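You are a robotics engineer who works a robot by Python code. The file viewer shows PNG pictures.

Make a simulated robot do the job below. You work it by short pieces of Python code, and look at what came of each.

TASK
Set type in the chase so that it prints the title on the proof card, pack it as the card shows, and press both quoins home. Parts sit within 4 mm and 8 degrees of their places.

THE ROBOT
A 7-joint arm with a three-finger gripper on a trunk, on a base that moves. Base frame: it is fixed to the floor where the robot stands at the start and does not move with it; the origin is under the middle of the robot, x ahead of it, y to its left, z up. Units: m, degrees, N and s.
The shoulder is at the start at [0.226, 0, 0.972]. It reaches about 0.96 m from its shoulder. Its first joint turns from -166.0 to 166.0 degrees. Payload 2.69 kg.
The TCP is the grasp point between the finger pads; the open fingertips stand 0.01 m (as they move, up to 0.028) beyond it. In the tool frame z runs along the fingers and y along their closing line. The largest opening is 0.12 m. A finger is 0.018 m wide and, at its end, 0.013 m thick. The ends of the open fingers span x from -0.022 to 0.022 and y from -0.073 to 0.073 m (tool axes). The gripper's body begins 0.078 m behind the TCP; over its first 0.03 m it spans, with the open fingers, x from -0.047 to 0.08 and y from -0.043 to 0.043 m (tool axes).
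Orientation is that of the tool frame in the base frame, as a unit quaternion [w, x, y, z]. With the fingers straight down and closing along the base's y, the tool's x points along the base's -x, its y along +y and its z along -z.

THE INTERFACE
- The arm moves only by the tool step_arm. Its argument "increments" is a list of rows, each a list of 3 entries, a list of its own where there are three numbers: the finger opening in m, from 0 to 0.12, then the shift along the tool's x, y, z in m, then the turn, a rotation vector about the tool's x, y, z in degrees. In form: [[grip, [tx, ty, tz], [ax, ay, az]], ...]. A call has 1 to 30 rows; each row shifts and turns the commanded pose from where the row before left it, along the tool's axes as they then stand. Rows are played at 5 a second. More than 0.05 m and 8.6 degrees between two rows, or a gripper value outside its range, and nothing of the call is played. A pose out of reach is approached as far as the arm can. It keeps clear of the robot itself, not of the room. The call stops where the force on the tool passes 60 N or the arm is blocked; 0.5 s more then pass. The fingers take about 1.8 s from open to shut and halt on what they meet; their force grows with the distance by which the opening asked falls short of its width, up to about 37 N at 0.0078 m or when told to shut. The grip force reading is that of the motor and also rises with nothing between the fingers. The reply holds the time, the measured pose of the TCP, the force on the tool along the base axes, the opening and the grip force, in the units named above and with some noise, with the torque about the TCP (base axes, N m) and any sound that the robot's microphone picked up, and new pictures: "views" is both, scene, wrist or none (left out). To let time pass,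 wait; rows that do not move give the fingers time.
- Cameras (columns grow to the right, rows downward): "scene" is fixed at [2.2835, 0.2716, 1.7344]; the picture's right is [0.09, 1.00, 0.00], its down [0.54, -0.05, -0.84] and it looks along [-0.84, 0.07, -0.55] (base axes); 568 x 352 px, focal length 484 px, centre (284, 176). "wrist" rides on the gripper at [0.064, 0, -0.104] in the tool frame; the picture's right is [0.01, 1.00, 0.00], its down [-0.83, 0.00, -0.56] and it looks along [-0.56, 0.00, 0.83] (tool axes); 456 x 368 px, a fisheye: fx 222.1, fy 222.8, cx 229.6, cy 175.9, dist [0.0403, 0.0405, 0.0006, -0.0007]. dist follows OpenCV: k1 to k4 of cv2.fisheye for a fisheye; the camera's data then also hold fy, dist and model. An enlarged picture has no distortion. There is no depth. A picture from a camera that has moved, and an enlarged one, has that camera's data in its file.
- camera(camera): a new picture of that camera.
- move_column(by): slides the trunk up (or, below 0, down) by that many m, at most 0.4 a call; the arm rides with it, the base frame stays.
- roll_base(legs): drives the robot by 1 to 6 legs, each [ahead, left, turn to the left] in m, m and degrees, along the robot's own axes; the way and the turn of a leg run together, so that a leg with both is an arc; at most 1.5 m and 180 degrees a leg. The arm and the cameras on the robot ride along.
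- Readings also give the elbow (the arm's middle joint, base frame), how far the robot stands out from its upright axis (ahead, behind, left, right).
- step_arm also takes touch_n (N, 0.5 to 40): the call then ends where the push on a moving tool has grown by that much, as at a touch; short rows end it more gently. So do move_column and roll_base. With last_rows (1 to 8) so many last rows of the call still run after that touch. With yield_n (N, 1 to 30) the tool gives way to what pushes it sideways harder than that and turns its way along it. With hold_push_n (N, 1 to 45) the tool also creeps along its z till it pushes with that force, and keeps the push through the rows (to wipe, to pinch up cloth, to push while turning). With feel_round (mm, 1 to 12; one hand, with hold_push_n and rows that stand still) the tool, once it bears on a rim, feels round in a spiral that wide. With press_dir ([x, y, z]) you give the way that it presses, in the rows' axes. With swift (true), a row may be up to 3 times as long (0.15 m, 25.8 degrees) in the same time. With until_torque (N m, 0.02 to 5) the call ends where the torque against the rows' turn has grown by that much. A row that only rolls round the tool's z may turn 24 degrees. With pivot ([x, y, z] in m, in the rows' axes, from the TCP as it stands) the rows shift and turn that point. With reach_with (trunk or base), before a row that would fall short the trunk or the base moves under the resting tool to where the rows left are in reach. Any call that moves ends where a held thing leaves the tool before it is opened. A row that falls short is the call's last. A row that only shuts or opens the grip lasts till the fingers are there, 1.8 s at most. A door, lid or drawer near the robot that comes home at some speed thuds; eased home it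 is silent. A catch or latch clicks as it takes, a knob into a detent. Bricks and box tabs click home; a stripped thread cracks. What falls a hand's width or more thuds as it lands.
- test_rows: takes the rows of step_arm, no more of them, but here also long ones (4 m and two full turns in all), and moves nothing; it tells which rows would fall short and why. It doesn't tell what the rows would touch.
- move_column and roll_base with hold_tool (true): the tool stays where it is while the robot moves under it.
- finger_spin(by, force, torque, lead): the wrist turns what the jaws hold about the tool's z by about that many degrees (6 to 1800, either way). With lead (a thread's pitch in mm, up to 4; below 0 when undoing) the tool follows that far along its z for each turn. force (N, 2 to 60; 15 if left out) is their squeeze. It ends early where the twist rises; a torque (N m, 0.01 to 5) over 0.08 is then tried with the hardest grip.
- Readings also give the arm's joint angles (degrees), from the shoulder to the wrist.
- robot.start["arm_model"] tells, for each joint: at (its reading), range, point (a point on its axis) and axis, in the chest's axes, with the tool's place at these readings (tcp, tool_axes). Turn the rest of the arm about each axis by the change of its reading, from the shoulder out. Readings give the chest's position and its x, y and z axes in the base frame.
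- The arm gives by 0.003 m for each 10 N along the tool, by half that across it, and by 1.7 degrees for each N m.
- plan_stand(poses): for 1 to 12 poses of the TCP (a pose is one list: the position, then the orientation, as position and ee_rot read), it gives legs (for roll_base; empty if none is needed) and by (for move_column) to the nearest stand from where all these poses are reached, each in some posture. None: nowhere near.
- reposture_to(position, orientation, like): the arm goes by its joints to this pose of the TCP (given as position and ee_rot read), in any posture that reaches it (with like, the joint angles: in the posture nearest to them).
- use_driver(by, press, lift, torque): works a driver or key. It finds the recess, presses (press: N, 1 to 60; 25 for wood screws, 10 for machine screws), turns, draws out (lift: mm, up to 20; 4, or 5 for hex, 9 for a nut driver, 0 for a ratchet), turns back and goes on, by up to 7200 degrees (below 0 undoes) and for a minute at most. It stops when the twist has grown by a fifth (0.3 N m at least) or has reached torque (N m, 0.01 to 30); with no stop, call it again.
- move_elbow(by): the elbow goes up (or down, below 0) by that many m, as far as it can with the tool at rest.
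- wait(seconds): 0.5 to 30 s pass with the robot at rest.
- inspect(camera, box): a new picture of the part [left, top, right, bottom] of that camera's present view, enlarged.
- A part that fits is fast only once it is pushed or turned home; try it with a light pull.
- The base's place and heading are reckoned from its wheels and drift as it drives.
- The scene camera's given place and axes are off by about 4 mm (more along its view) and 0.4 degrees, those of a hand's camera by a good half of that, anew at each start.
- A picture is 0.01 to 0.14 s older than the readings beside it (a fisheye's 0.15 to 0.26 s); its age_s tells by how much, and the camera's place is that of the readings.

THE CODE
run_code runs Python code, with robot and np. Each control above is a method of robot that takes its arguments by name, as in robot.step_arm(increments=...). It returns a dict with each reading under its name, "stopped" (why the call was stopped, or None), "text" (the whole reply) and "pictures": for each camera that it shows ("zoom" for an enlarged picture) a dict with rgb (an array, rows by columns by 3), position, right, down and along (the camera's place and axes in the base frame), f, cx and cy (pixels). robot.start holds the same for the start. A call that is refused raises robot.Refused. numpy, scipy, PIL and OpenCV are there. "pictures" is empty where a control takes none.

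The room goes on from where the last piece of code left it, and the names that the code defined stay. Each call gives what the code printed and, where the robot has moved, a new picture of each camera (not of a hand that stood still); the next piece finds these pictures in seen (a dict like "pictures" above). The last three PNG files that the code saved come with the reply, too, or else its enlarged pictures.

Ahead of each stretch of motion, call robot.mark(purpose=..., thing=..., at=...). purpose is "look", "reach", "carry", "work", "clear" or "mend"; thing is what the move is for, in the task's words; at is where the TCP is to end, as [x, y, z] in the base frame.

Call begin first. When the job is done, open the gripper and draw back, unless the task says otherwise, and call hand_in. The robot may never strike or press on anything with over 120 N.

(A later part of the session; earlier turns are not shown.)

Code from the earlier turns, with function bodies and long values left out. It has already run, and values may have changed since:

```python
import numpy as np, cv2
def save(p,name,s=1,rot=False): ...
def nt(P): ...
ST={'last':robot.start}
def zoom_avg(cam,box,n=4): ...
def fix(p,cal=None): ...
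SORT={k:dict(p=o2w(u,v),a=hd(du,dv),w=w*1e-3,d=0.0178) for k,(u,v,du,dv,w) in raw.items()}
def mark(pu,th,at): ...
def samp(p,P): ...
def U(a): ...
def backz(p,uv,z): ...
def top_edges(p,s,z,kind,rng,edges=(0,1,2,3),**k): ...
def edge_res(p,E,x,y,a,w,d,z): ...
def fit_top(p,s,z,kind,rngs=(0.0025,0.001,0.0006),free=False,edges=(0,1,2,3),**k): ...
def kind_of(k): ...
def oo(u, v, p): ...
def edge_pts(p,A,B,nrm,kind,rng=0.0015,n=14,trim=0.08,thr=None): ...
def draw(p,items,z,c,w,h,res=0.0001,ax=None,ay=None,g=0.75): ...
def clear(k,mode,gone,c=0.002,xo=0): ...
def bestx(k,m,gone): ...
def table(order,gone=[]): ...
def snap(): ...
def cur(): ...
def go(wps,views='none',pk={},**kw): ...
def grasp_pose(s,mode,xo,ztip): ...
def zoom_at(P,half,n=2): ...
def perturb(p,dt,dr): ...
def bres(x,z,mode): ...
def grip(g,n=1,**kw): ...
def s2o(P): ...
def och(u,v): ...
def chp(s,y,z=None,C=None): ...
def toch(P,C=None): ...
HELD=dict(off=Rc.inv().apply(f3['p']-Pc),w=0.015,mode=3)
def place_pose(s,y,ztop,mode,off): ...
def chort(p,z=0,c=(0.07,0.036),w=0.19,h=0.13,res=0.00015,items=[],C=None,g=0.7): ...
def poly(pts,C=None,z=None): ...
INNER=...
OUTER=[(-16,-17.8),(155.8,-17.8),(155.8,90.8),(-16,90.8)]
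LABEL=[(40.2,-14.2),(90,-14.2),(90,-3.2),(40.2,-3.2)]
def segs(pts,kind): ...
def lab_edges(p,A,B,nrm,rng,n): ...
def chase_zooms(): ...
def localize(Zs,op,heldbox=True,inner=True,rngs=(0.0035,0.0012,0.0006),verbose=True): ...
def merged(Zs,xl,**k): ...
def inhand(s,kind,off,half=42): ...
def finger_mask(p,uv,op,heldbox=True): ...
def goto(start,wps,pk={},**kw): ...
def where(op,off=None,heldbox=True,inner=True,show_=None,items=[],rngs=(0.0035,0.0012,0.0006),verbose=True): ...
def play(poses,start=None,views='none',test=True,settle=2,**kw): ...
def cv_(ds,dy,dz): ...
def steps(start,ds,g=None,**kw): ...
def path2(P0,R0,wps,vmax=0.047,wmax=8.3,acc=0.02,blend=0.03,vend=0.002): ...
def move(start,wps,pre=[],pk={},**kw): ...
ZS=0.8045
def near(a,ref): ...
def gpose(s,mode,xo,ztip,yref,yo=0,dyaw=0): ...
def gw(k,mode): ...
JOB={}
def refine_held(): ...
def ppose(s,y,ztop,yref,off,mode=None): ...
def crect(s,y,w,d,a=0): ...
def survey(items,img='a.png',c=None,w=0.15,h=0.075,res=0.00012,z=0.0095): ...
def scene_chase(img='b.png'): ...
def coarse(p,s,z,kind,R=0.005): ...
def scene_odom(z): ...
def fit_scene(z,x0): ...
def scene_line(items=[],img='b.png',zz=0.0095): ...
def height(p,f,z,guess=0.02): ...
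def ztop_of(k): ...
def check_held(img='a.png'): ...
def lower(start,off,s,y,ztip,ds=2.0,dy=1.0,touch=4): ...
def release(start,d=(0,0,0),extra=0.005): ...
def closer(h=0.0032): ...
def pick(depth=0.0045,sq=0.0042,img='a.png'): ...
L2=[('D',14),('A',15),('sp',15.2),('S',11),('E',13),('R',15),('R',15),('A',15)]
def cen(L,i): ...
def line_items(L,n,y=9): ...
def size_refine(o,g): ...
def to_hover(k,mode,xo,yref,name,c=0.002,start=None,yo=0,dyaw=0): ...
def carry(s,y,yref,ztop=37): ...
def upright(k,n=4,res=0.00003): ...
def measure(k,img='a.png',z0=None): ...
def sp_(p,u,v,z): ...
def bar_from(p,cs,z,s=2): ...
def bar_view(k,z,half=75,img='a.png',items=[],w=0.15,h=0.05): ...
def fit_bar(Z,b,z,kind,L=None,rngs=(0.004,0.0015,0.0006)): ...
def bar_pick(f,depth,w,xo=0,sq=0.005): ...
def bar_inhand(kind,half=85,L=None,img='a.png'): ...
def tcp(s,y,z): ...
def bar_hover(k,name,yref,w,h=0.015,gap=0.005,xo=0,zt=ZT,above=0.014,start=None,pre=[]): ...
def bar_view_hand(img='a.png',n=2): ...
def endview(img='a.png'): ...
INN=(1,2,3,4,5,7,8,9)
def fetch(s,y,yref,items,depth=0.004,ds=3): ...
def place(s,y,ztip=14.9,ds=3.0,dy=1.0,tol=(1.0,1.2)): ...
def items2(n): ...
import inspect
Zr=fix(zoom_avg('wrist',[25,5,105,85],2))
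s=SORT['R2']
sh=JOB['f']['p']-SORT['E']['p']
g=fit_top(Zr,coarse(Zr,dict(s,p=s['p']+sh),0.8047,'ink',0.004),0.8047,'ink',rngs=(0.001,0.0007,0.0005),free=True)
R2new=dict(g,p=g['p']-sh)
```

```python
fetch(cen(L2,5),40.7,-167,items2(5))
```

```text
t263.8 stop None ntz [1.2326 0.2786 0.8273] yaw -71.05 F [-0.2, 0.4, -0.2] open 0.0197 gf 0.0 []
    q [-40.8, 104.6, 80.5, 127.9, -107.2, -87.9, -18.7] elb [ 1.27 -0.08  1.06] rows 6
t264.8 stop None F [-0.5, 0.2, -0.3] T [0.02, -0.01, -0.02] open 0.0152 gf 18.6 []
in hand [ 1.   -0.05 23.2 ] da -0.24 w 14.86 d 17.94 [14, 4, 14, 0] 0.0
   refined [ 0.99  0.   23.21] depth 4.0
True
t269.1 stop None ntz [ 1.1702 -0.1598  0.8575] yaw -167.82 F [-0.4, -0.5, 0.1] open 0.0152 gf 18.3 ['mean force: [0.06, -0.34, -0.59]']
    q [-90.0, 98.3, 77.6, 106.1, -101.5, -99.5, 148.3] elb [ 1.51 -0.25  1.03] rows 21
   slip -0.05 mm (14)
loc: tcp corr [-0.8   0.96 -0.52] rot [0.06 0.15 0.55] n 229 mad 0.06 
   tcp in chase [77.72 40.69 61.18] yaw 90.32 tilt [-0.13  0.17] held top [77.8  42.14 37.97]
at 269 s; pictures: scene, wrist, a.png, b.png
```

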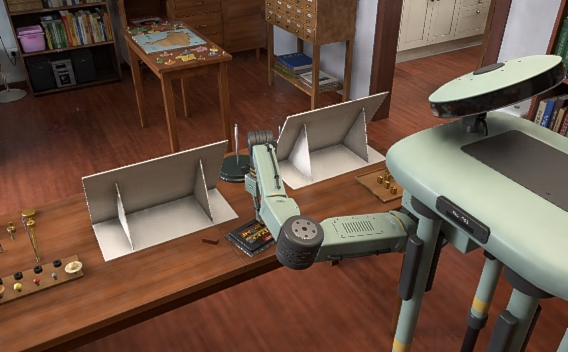

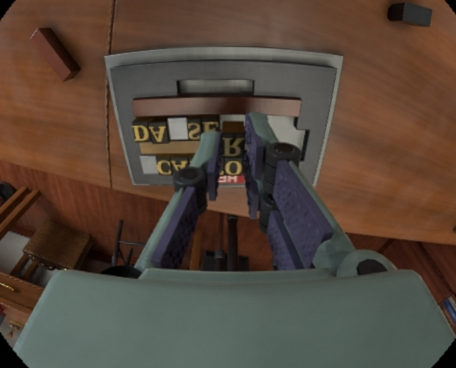

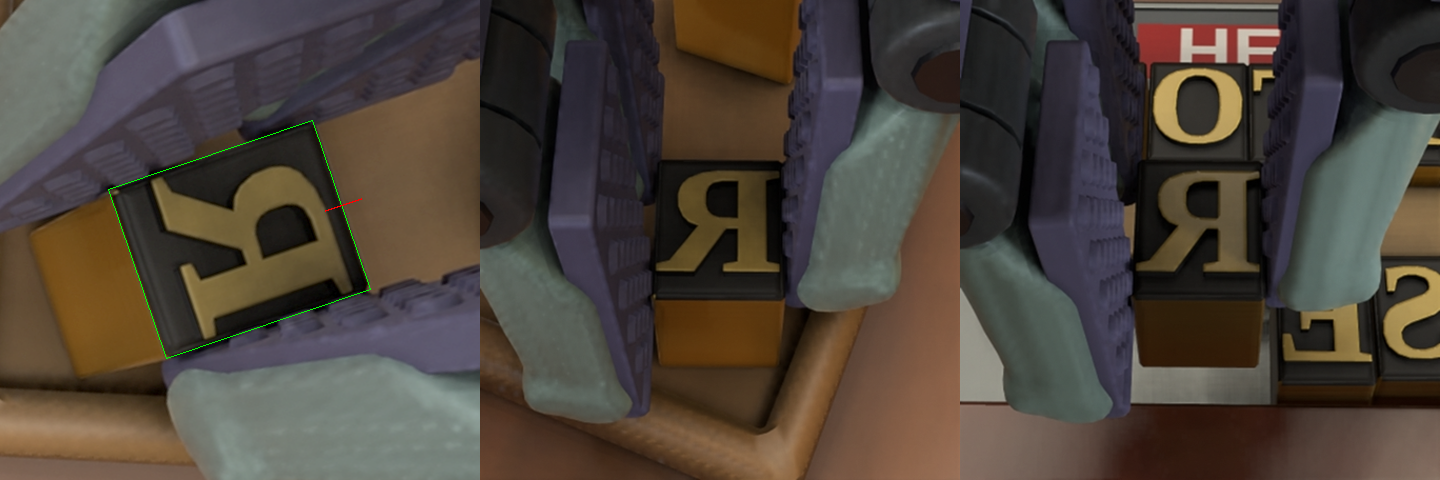

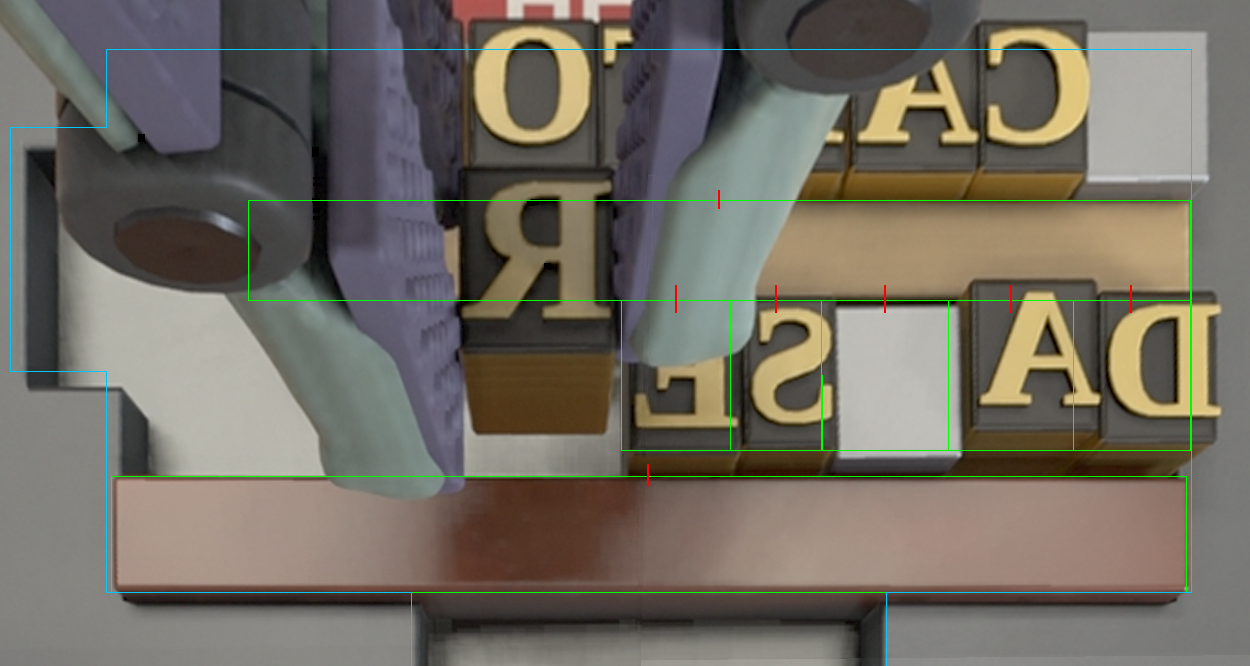

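```python
if place(cen(L2,5)-0.4,40.5,dy=0.4):
    release(ST['loc'])
    to_hover('R1',3,-0.001,-82,'R')
    measure('R1')
    scene_line(items2(6),zz=0.01)
```

```text
t271.3 stop None ntz [ 1.1723 -0.162   0.8389] yaw -167.85 F [-0.7, -0.5, -0.9] open 0.0152 gf 18.5 ['mean force: [-0.04, 0.0, -0.22]']
    q [-90.8, 97.8, 79.5, 107.0, -100.6, -97.7, 148.5] elb [ 1.52 -0.25  1.02] rows 10
loc: tcp corr [-0.78  0.88 -1.27] rot [ 0.19  0.2  -0.02] n 183 mad 0.03 
   tcp in chase [75.16 39.09 41.79] yaw 89.72 tilt [-0.1   0.29] held top [75.29 40.5  18.58]
t271.9 stop None ntz [ 1.1724 -0.1625  0.8387] yaw -167.81 F [0.3, -0.9, 0.1] open 0.0204 gf 0.2 ['mean force: [0.22, -0.02, -0.26]']
    q [-90.7, 97.9, 79.6, 107.2, -100.3, -97.8, 148.3] elb [ 1.52 -0.25  1.02] rows 1
t276.7 stop None ntz [1.1037 0.448  0.845 ] yaw -82.32 F [0.2, -1.3, 0.2] open 0.0198 gf 0.1 ['mean force: [0.26, 0.19, -0.39]']
    q [-8.3, 106.2, 91.9, 84.8, -106.3, -89.8, 4.6] elb [1.21 0.1  1.07] rows 23
meas R1 shift [ 0.64 -0.67] da -0.03 w14.89 d17.84 [14, 14, 14, 3] z map 0.8054 (8, sd 0.0017) size 0.8057; tips above top 12.3 ['R1', 'B', 'H', 'M', 'A3']
   clearance [19.8, 22.9]
at 277 s; pictures: scene, wrist, c.png, a.png, b.png
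```

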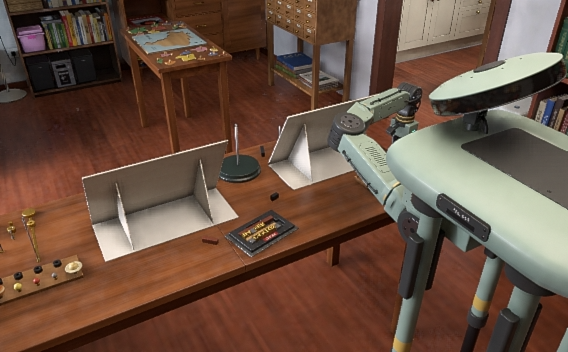

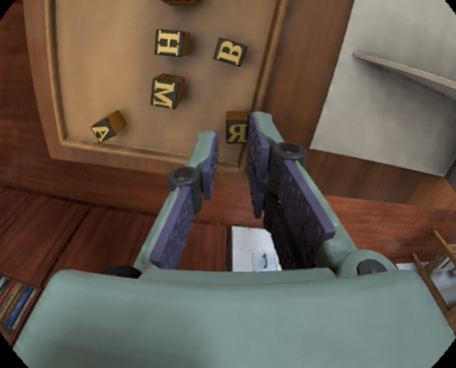

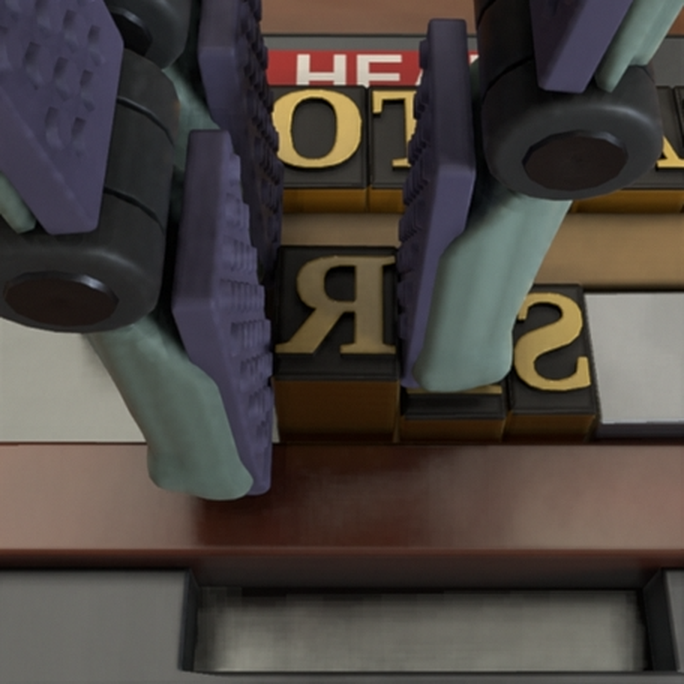

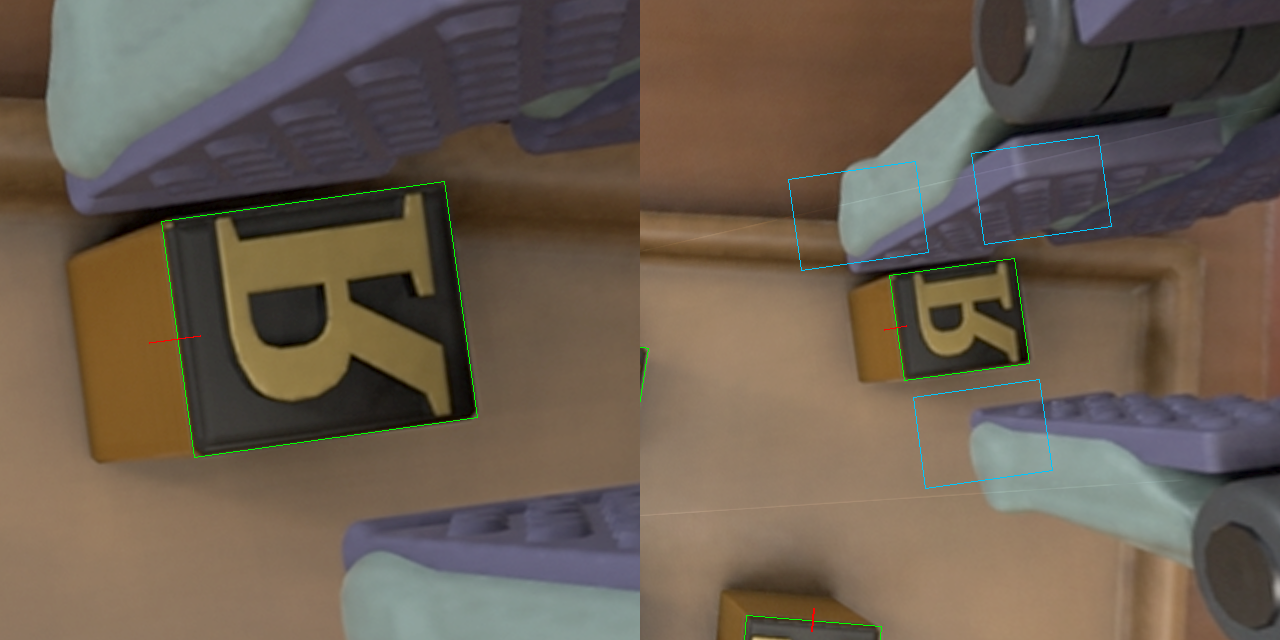

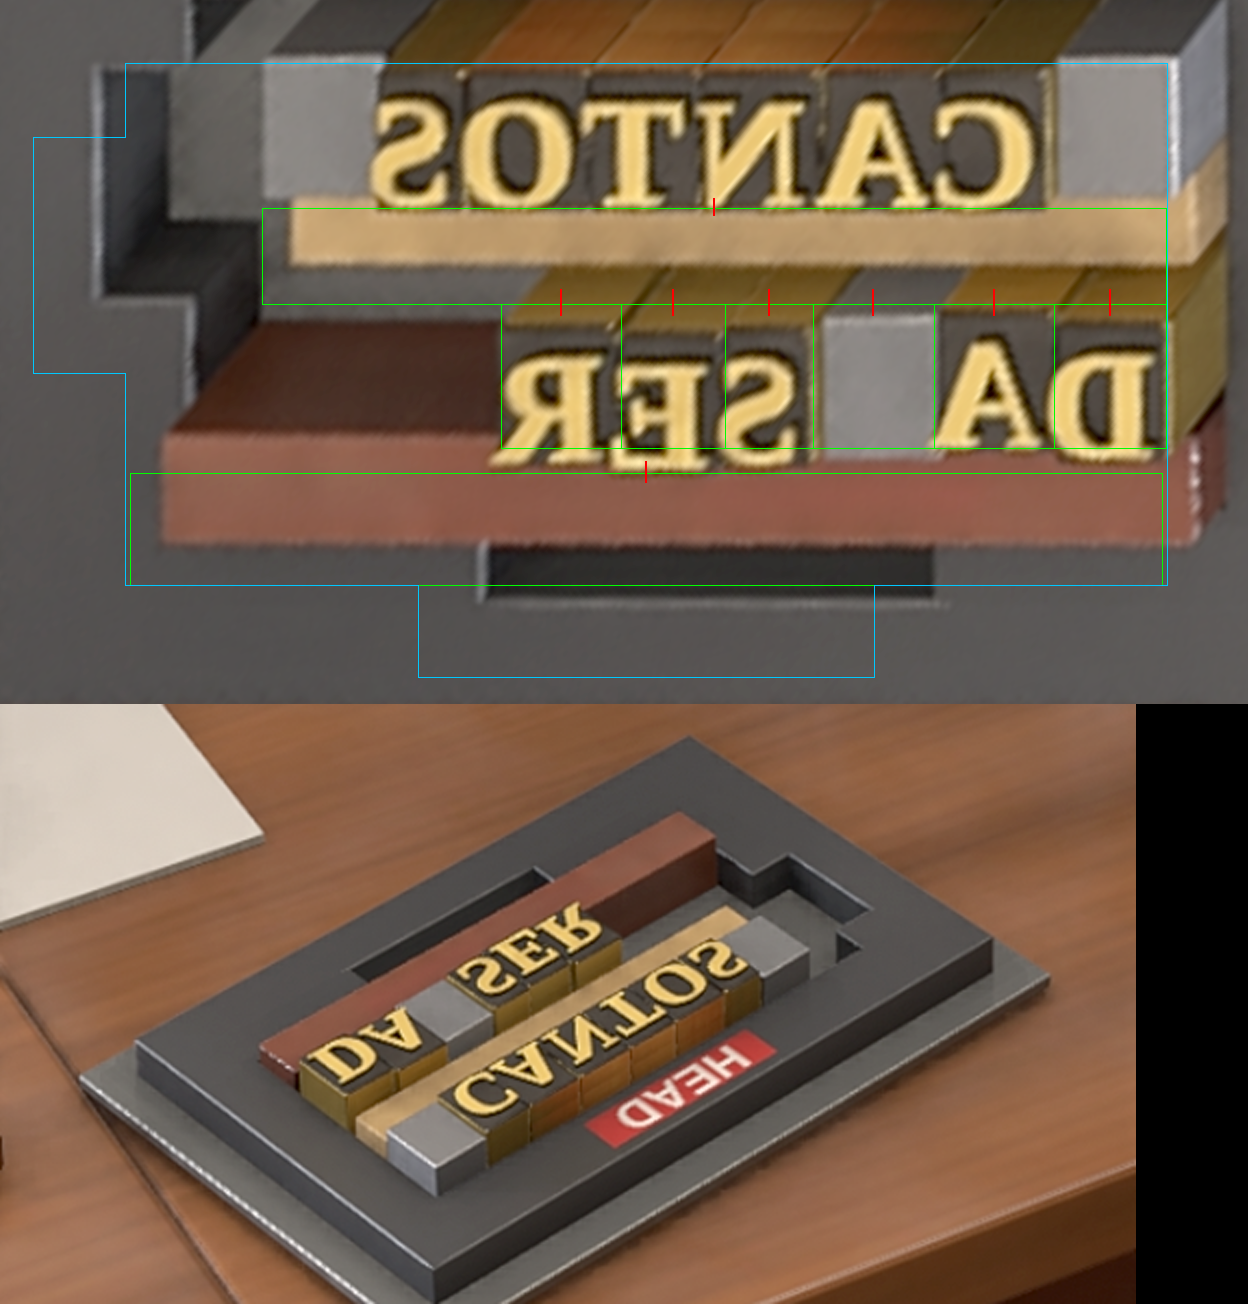

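```python
fetch(cen(L2,6),40.5,12,items2(6))
```

```text
t278.2 stop None ntz [1.1011 0.4449 0.8275] yaw -81.89 F [0.0, 0.5, 0.1] open 0.0198 gf 0.1 []
    q [-8.8, 104.7, 92.6, 85.7, -104.9, -88.7, 3.9] elb [1.21 0.1  1.06] rows 6
t279.2 stop None F [0.1, -0.1, -0.4] T [0.0, -0.02, -0.01] open 0.0152 gf 18.3 []
in hand [ 0.06 -0.01 23.2 ] da -0.36 w 14.89 d 17.96 [14, 0, 14, 0] 0.0
   refined [ 0.23  0.   22.86] depth 4.3
True
t283.7 stop None ntz [ 1.1661 -0.1473  0.8549] yaw 12.52 F [0.4, -0.6, 0.6] open 0.0152 gf 18.2 ['mean force: [0.01, 0.28, -0.72]']
    q [-90.1, 103.6, 82.1, 107.1, -105.6, -93.4, -32.7] elb [ 1.51 -0.24  1.06] rows 22
   slip 0.05 mm (14)
loc: tcp corr [-0.44  0.3  -1.72] rot [0.53 0.13 0.08] n 280 mad 0.03 
   tcp in chase [91.2  41.35 57.38] yaw -89.81 tilt [-0.09  0.76] held top [91.47 40.51 34.53]
at 284 s; pictures: scene, wrist, a.png, b.png
```

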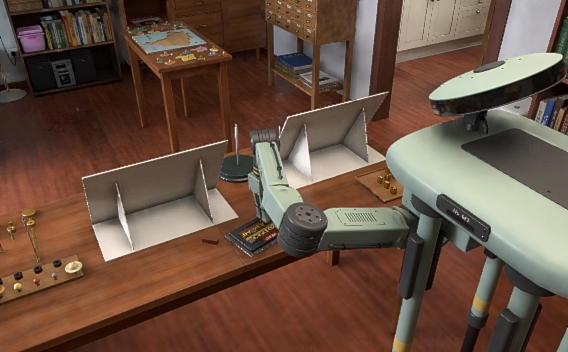

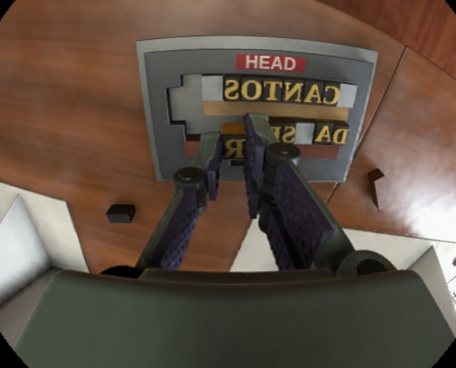

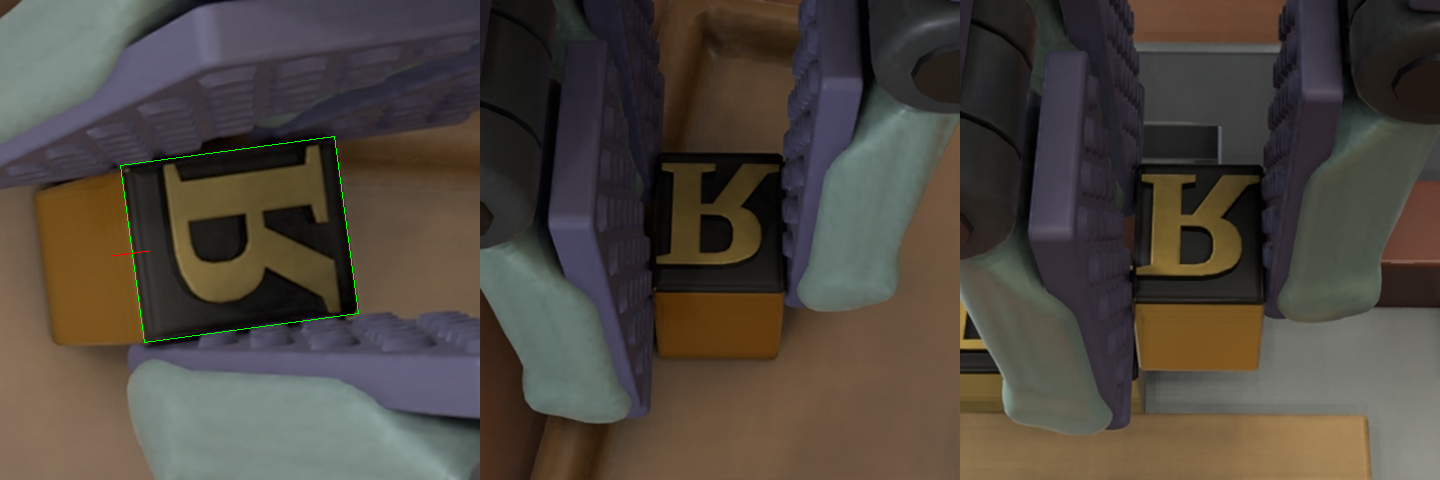

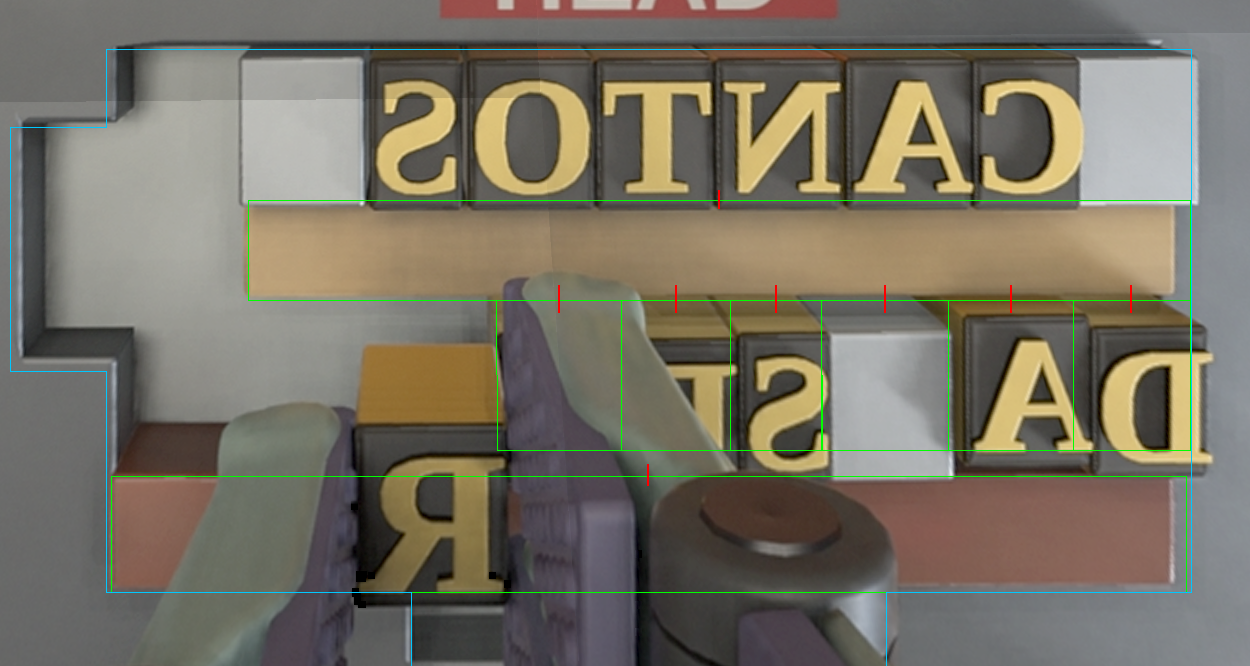

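```python
where(HELD['open'],HELD['off'],inner=INN)
survey(items2(6),'b.png',z=0.0,c=(0.068,0.034),h=0.13)
print(toch(cur()[0])*1e3)
```

```text
loc: tcp corr [-0.42  0.31 -1.73] rot [0.53 0.13 0.08] n 280 mad 0.03 
   tcp in chase [91.22 41.35 57.37] yaw -89.81 tilt [-0.08  0.75] held top [91.48 40.52 34.52]
[91.63804362 41.04483791 59.10539471]
at 284 s; pictures: b.png
```

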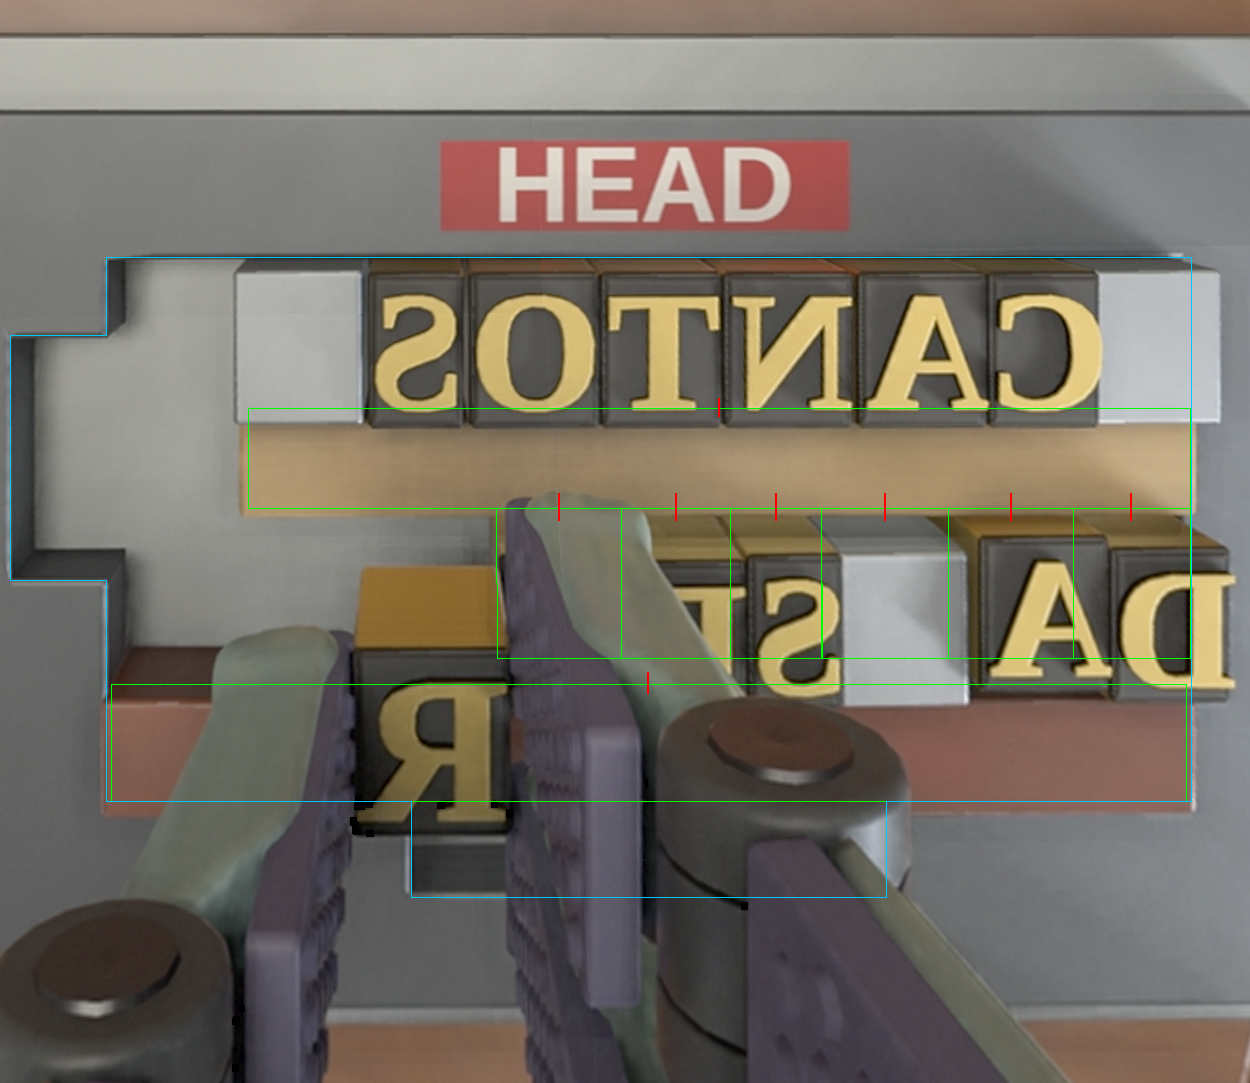

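```python
print(LABEL,OUTER,INNER)
Pn,Rn,x=localize(ST['Zs'],HELD['open'],True,INN,verbose=2)
save(merged(ST['Zs'],x,z=0.0,c=(0.066,0.034),w=0.21,h=0.14,res=0.00014,items=[poly(INNER),poly(OUTER),poly(LABEL)]),'b.png')
Pn2,Rn2,x2=localize(ST['Zs'],HELD['open'],True,INN,rngs=(0.0035,0.0025,0.0018,0.0012,0.0006),verbose=2)
print(toch(Pn2)*1e3)
```

```text
[(40.2, -14.2), (90, -14.2), (90, -3.2), (40.2, -3.2)] [(-16, -17.8), (155.8, -17.8), (155.8, 90.8), (-16, 90.8)] [(0, 0), (130.2, 0), (130.2, 9.3), (141.7, 9.3), (141.7, 38.7), (130.2, 38.7), (130.2, 65.2), (93.6, 65.2), (93.6, 76.7), (36.6, 76.7), (36.6, 65.2), (0, 65.2)]
loc: tcp corr [-0.42  0.31 -1.73] rot [0.53 0.13 0.08] n 280 mad 0.03 {0: (22, -0.09), 1: (10, 0.15), 2: (22, -0.11), 4: (42, -0.0), 5: (59, 0.0), 8: (6, -0.1), 9: (10, -0.29), 10: (22, 0.01), 11: (10, -0.02), 12: (13, -0.13), 7: (63, -0.0), 6: (1, 0.18)}
loc: tcp corr [-0.42  0.3  -1.73] rot [0.53 0.13 0.08] n 280 mad 0.04 {0: (22, -0.05), 1: (10, 0.15), 2: (22, -0.1), 4: (42, -0.0), 5: (59, -0.0), 8: (6, -0.1), 9: (10, -0.28), 10: (22, 0.01), 11: (10, -0.01), 12: (13, -0.13), 7: (63, -0.0), 6: (1, 0.23)}
[91.21590381 41.3465843  57.37446207]
at 284 s; pictures: b.png
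```

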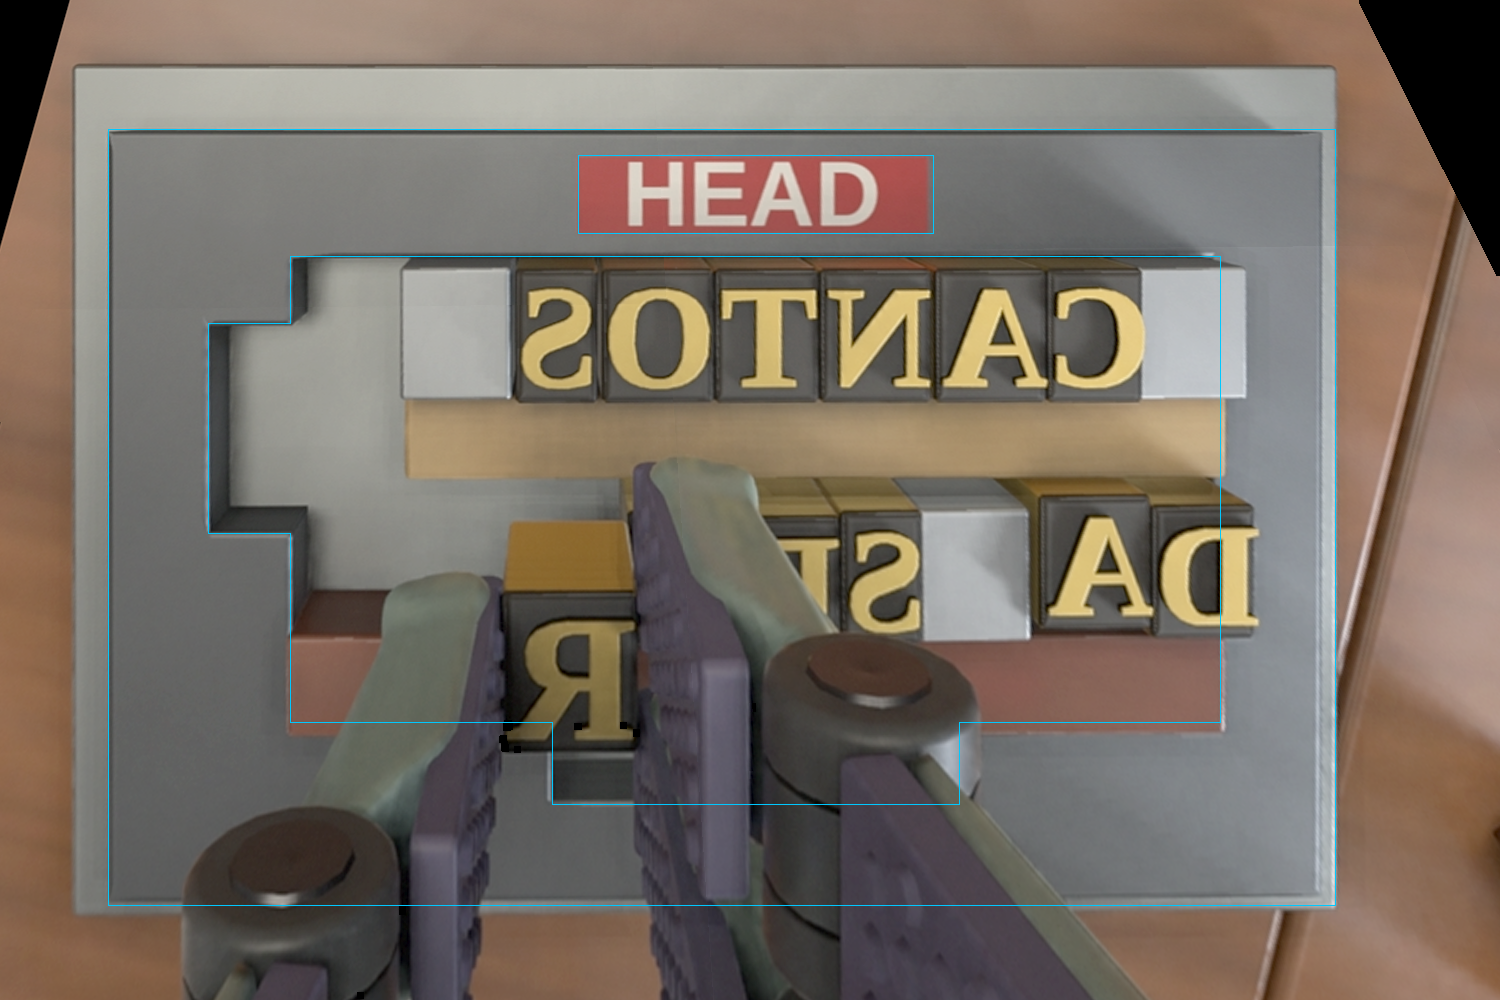

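```python
src=inspect.getsource(localize).replace("if it==0 and kind!='lab' and si>=8: continue","if (it==0 and kind!='lab' and si>=8) or si in SKIP: continue")
exec(src);SKIP=(7,)
where(HELD['open'],HELD['off'],inner=INN,verbose=2)
save(merged(ST['Zs'],ST['xl'],z=0.0,c=(0.066,0.034),w=0.21,h=0.14,res=0.00014,items=[poly(INNER),poly(OUTER),poly(LABEL)]),'b.png')
```

```text
loc: tcp corr [ 0.31  0.26 -0.51] rot [-0.12 -0.41  0.07] n 233 mad 0.04 {0: (22, -0.05), 1: (10, -0.04), 2: (23, 0.0), 4: (42, 0.05), 5: (59, -0.0), 8: (6, -0.07), 9: (10, -0.3), 10: (22, 0.0), 11: (10, 0.1), 12: (13, -0.1), 6: (6, 0.01), 3: (10, -0.08)}
   tcp in chase [91.95 41.31 58.6 ] yaw -89.83 tilt [0.46 0.11] held top [91.87 40.46 35.74]
at 284 s; pictures: b.png
```

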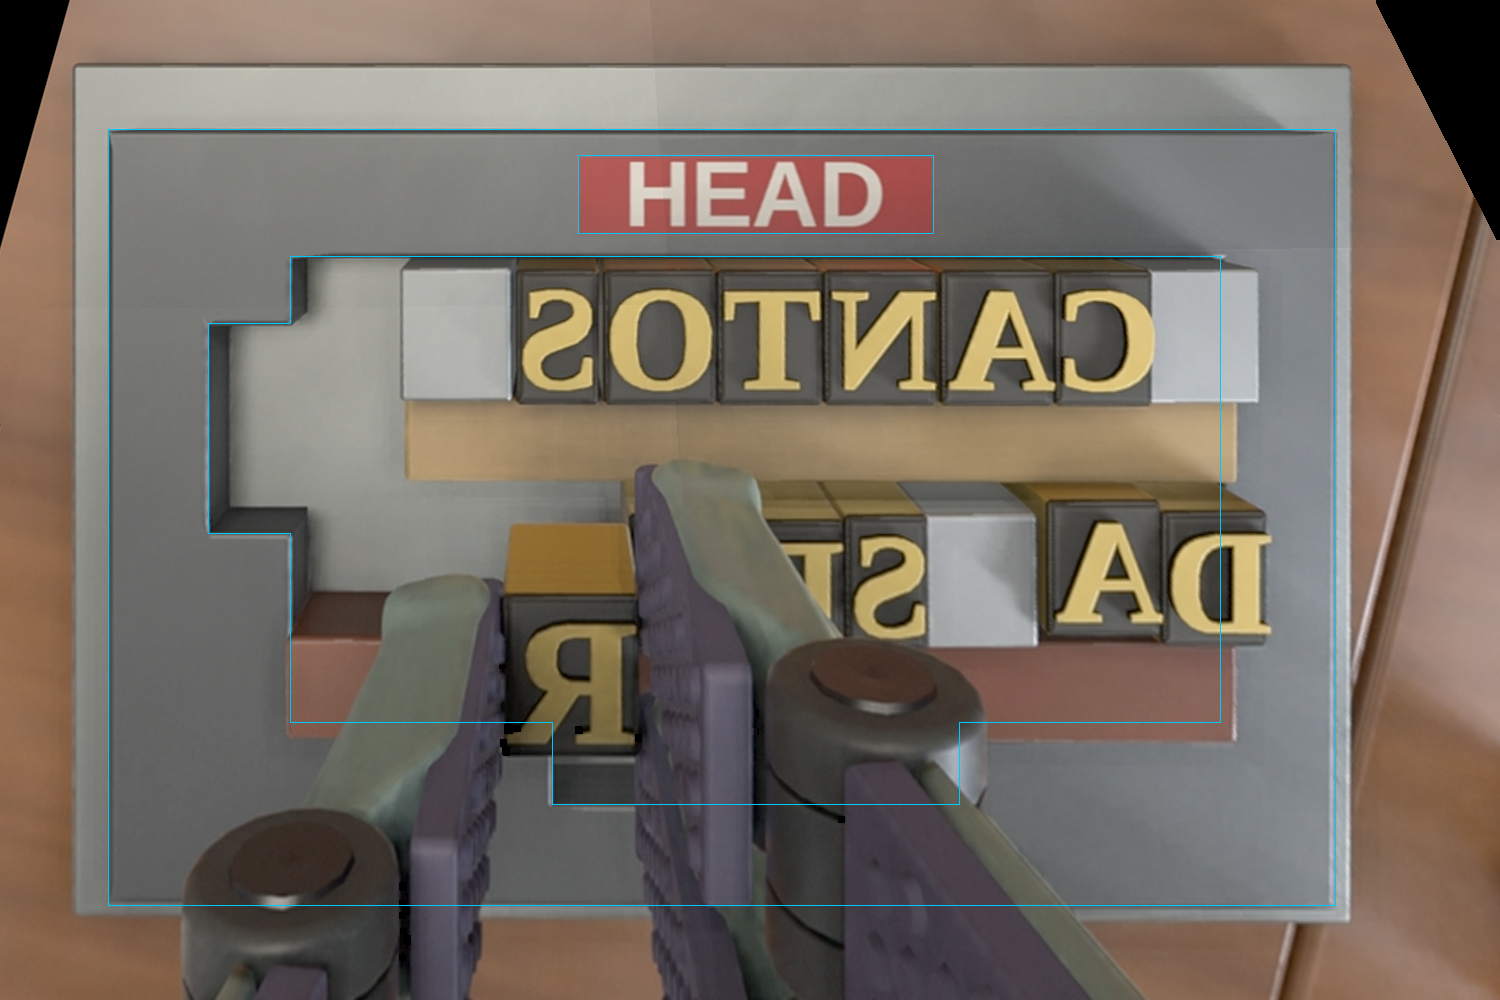

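```python
exec(src.replace("or si in SKIP","or (si in SKIP and it<2)"))
if place(cen(L2,6)-0.4,40.1,dy=0.4):
    release(ST['loc'])
    to_hover('A3',3,-0.001,-152,'A')
    measure('A3')
    scene_line(items2(7),zz=0.01)
```

```text
t285.7 stop None ntz [ 1.1678 -0.148   0.8395] yaw 12.56 F [-0.7, 1.3, -0.5] open 0.0152 gf 19.0 ['mean force: [-0.16, 0.11, -0.58]']
    q [-90.8, 102.7, 83.7, 108.6, -103.9, -91.3, -32.9] elb [ 1.52 -0.24  1.05] rows 9
loc: tcp corr [-0.17  0.88 -1.13] rot [-0.09 -0.28 -0.01] n 259 mad 0.06 
   tcp in chase [90.44 40.47 42.61] yaw -89.85 tilt [-0.31 -0.26] held top [90.44 39.95 19.74]
t286.3 stop None ntz [ 1.1678 -0.148   0.8395] yaw 12.57 F [-1.0, 0.2, 0.7] open 0.0204 gf 0.1 ['mean force: [-0.43, 0.55, -0.09]']
    q [-90.8, 102.6, 83.7, 108.6, -103.9, -91.3, -32.9] elb [ 1.52 -0.24  1.06] rows 1
t292.4 stop None ntz [1.2045 0.4548 0.8444] yaw -151.62 F [0.0, -0.3, -0.6] open 0.0195 gf 0.0 ['mean force: [-0.25, 0.33, -0.09]']
    q [-9.4, 99.7, 82.2, 102.0, -101.3, -95.4, 56.2] elb [1.2  0.09 1.04] rows 30
meas A3 shift [ 0.03 -1.31] da -0.10 w14.91 d17.94 [14, 14, 14, 14] z map nan (1, sd 0.0000) size 0.8036; tips above top 13.7 ['A3', 'M']
   clearance [24.2]
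at 292 s; pictures: scene, wrist, c.png, a.png, b.png
```

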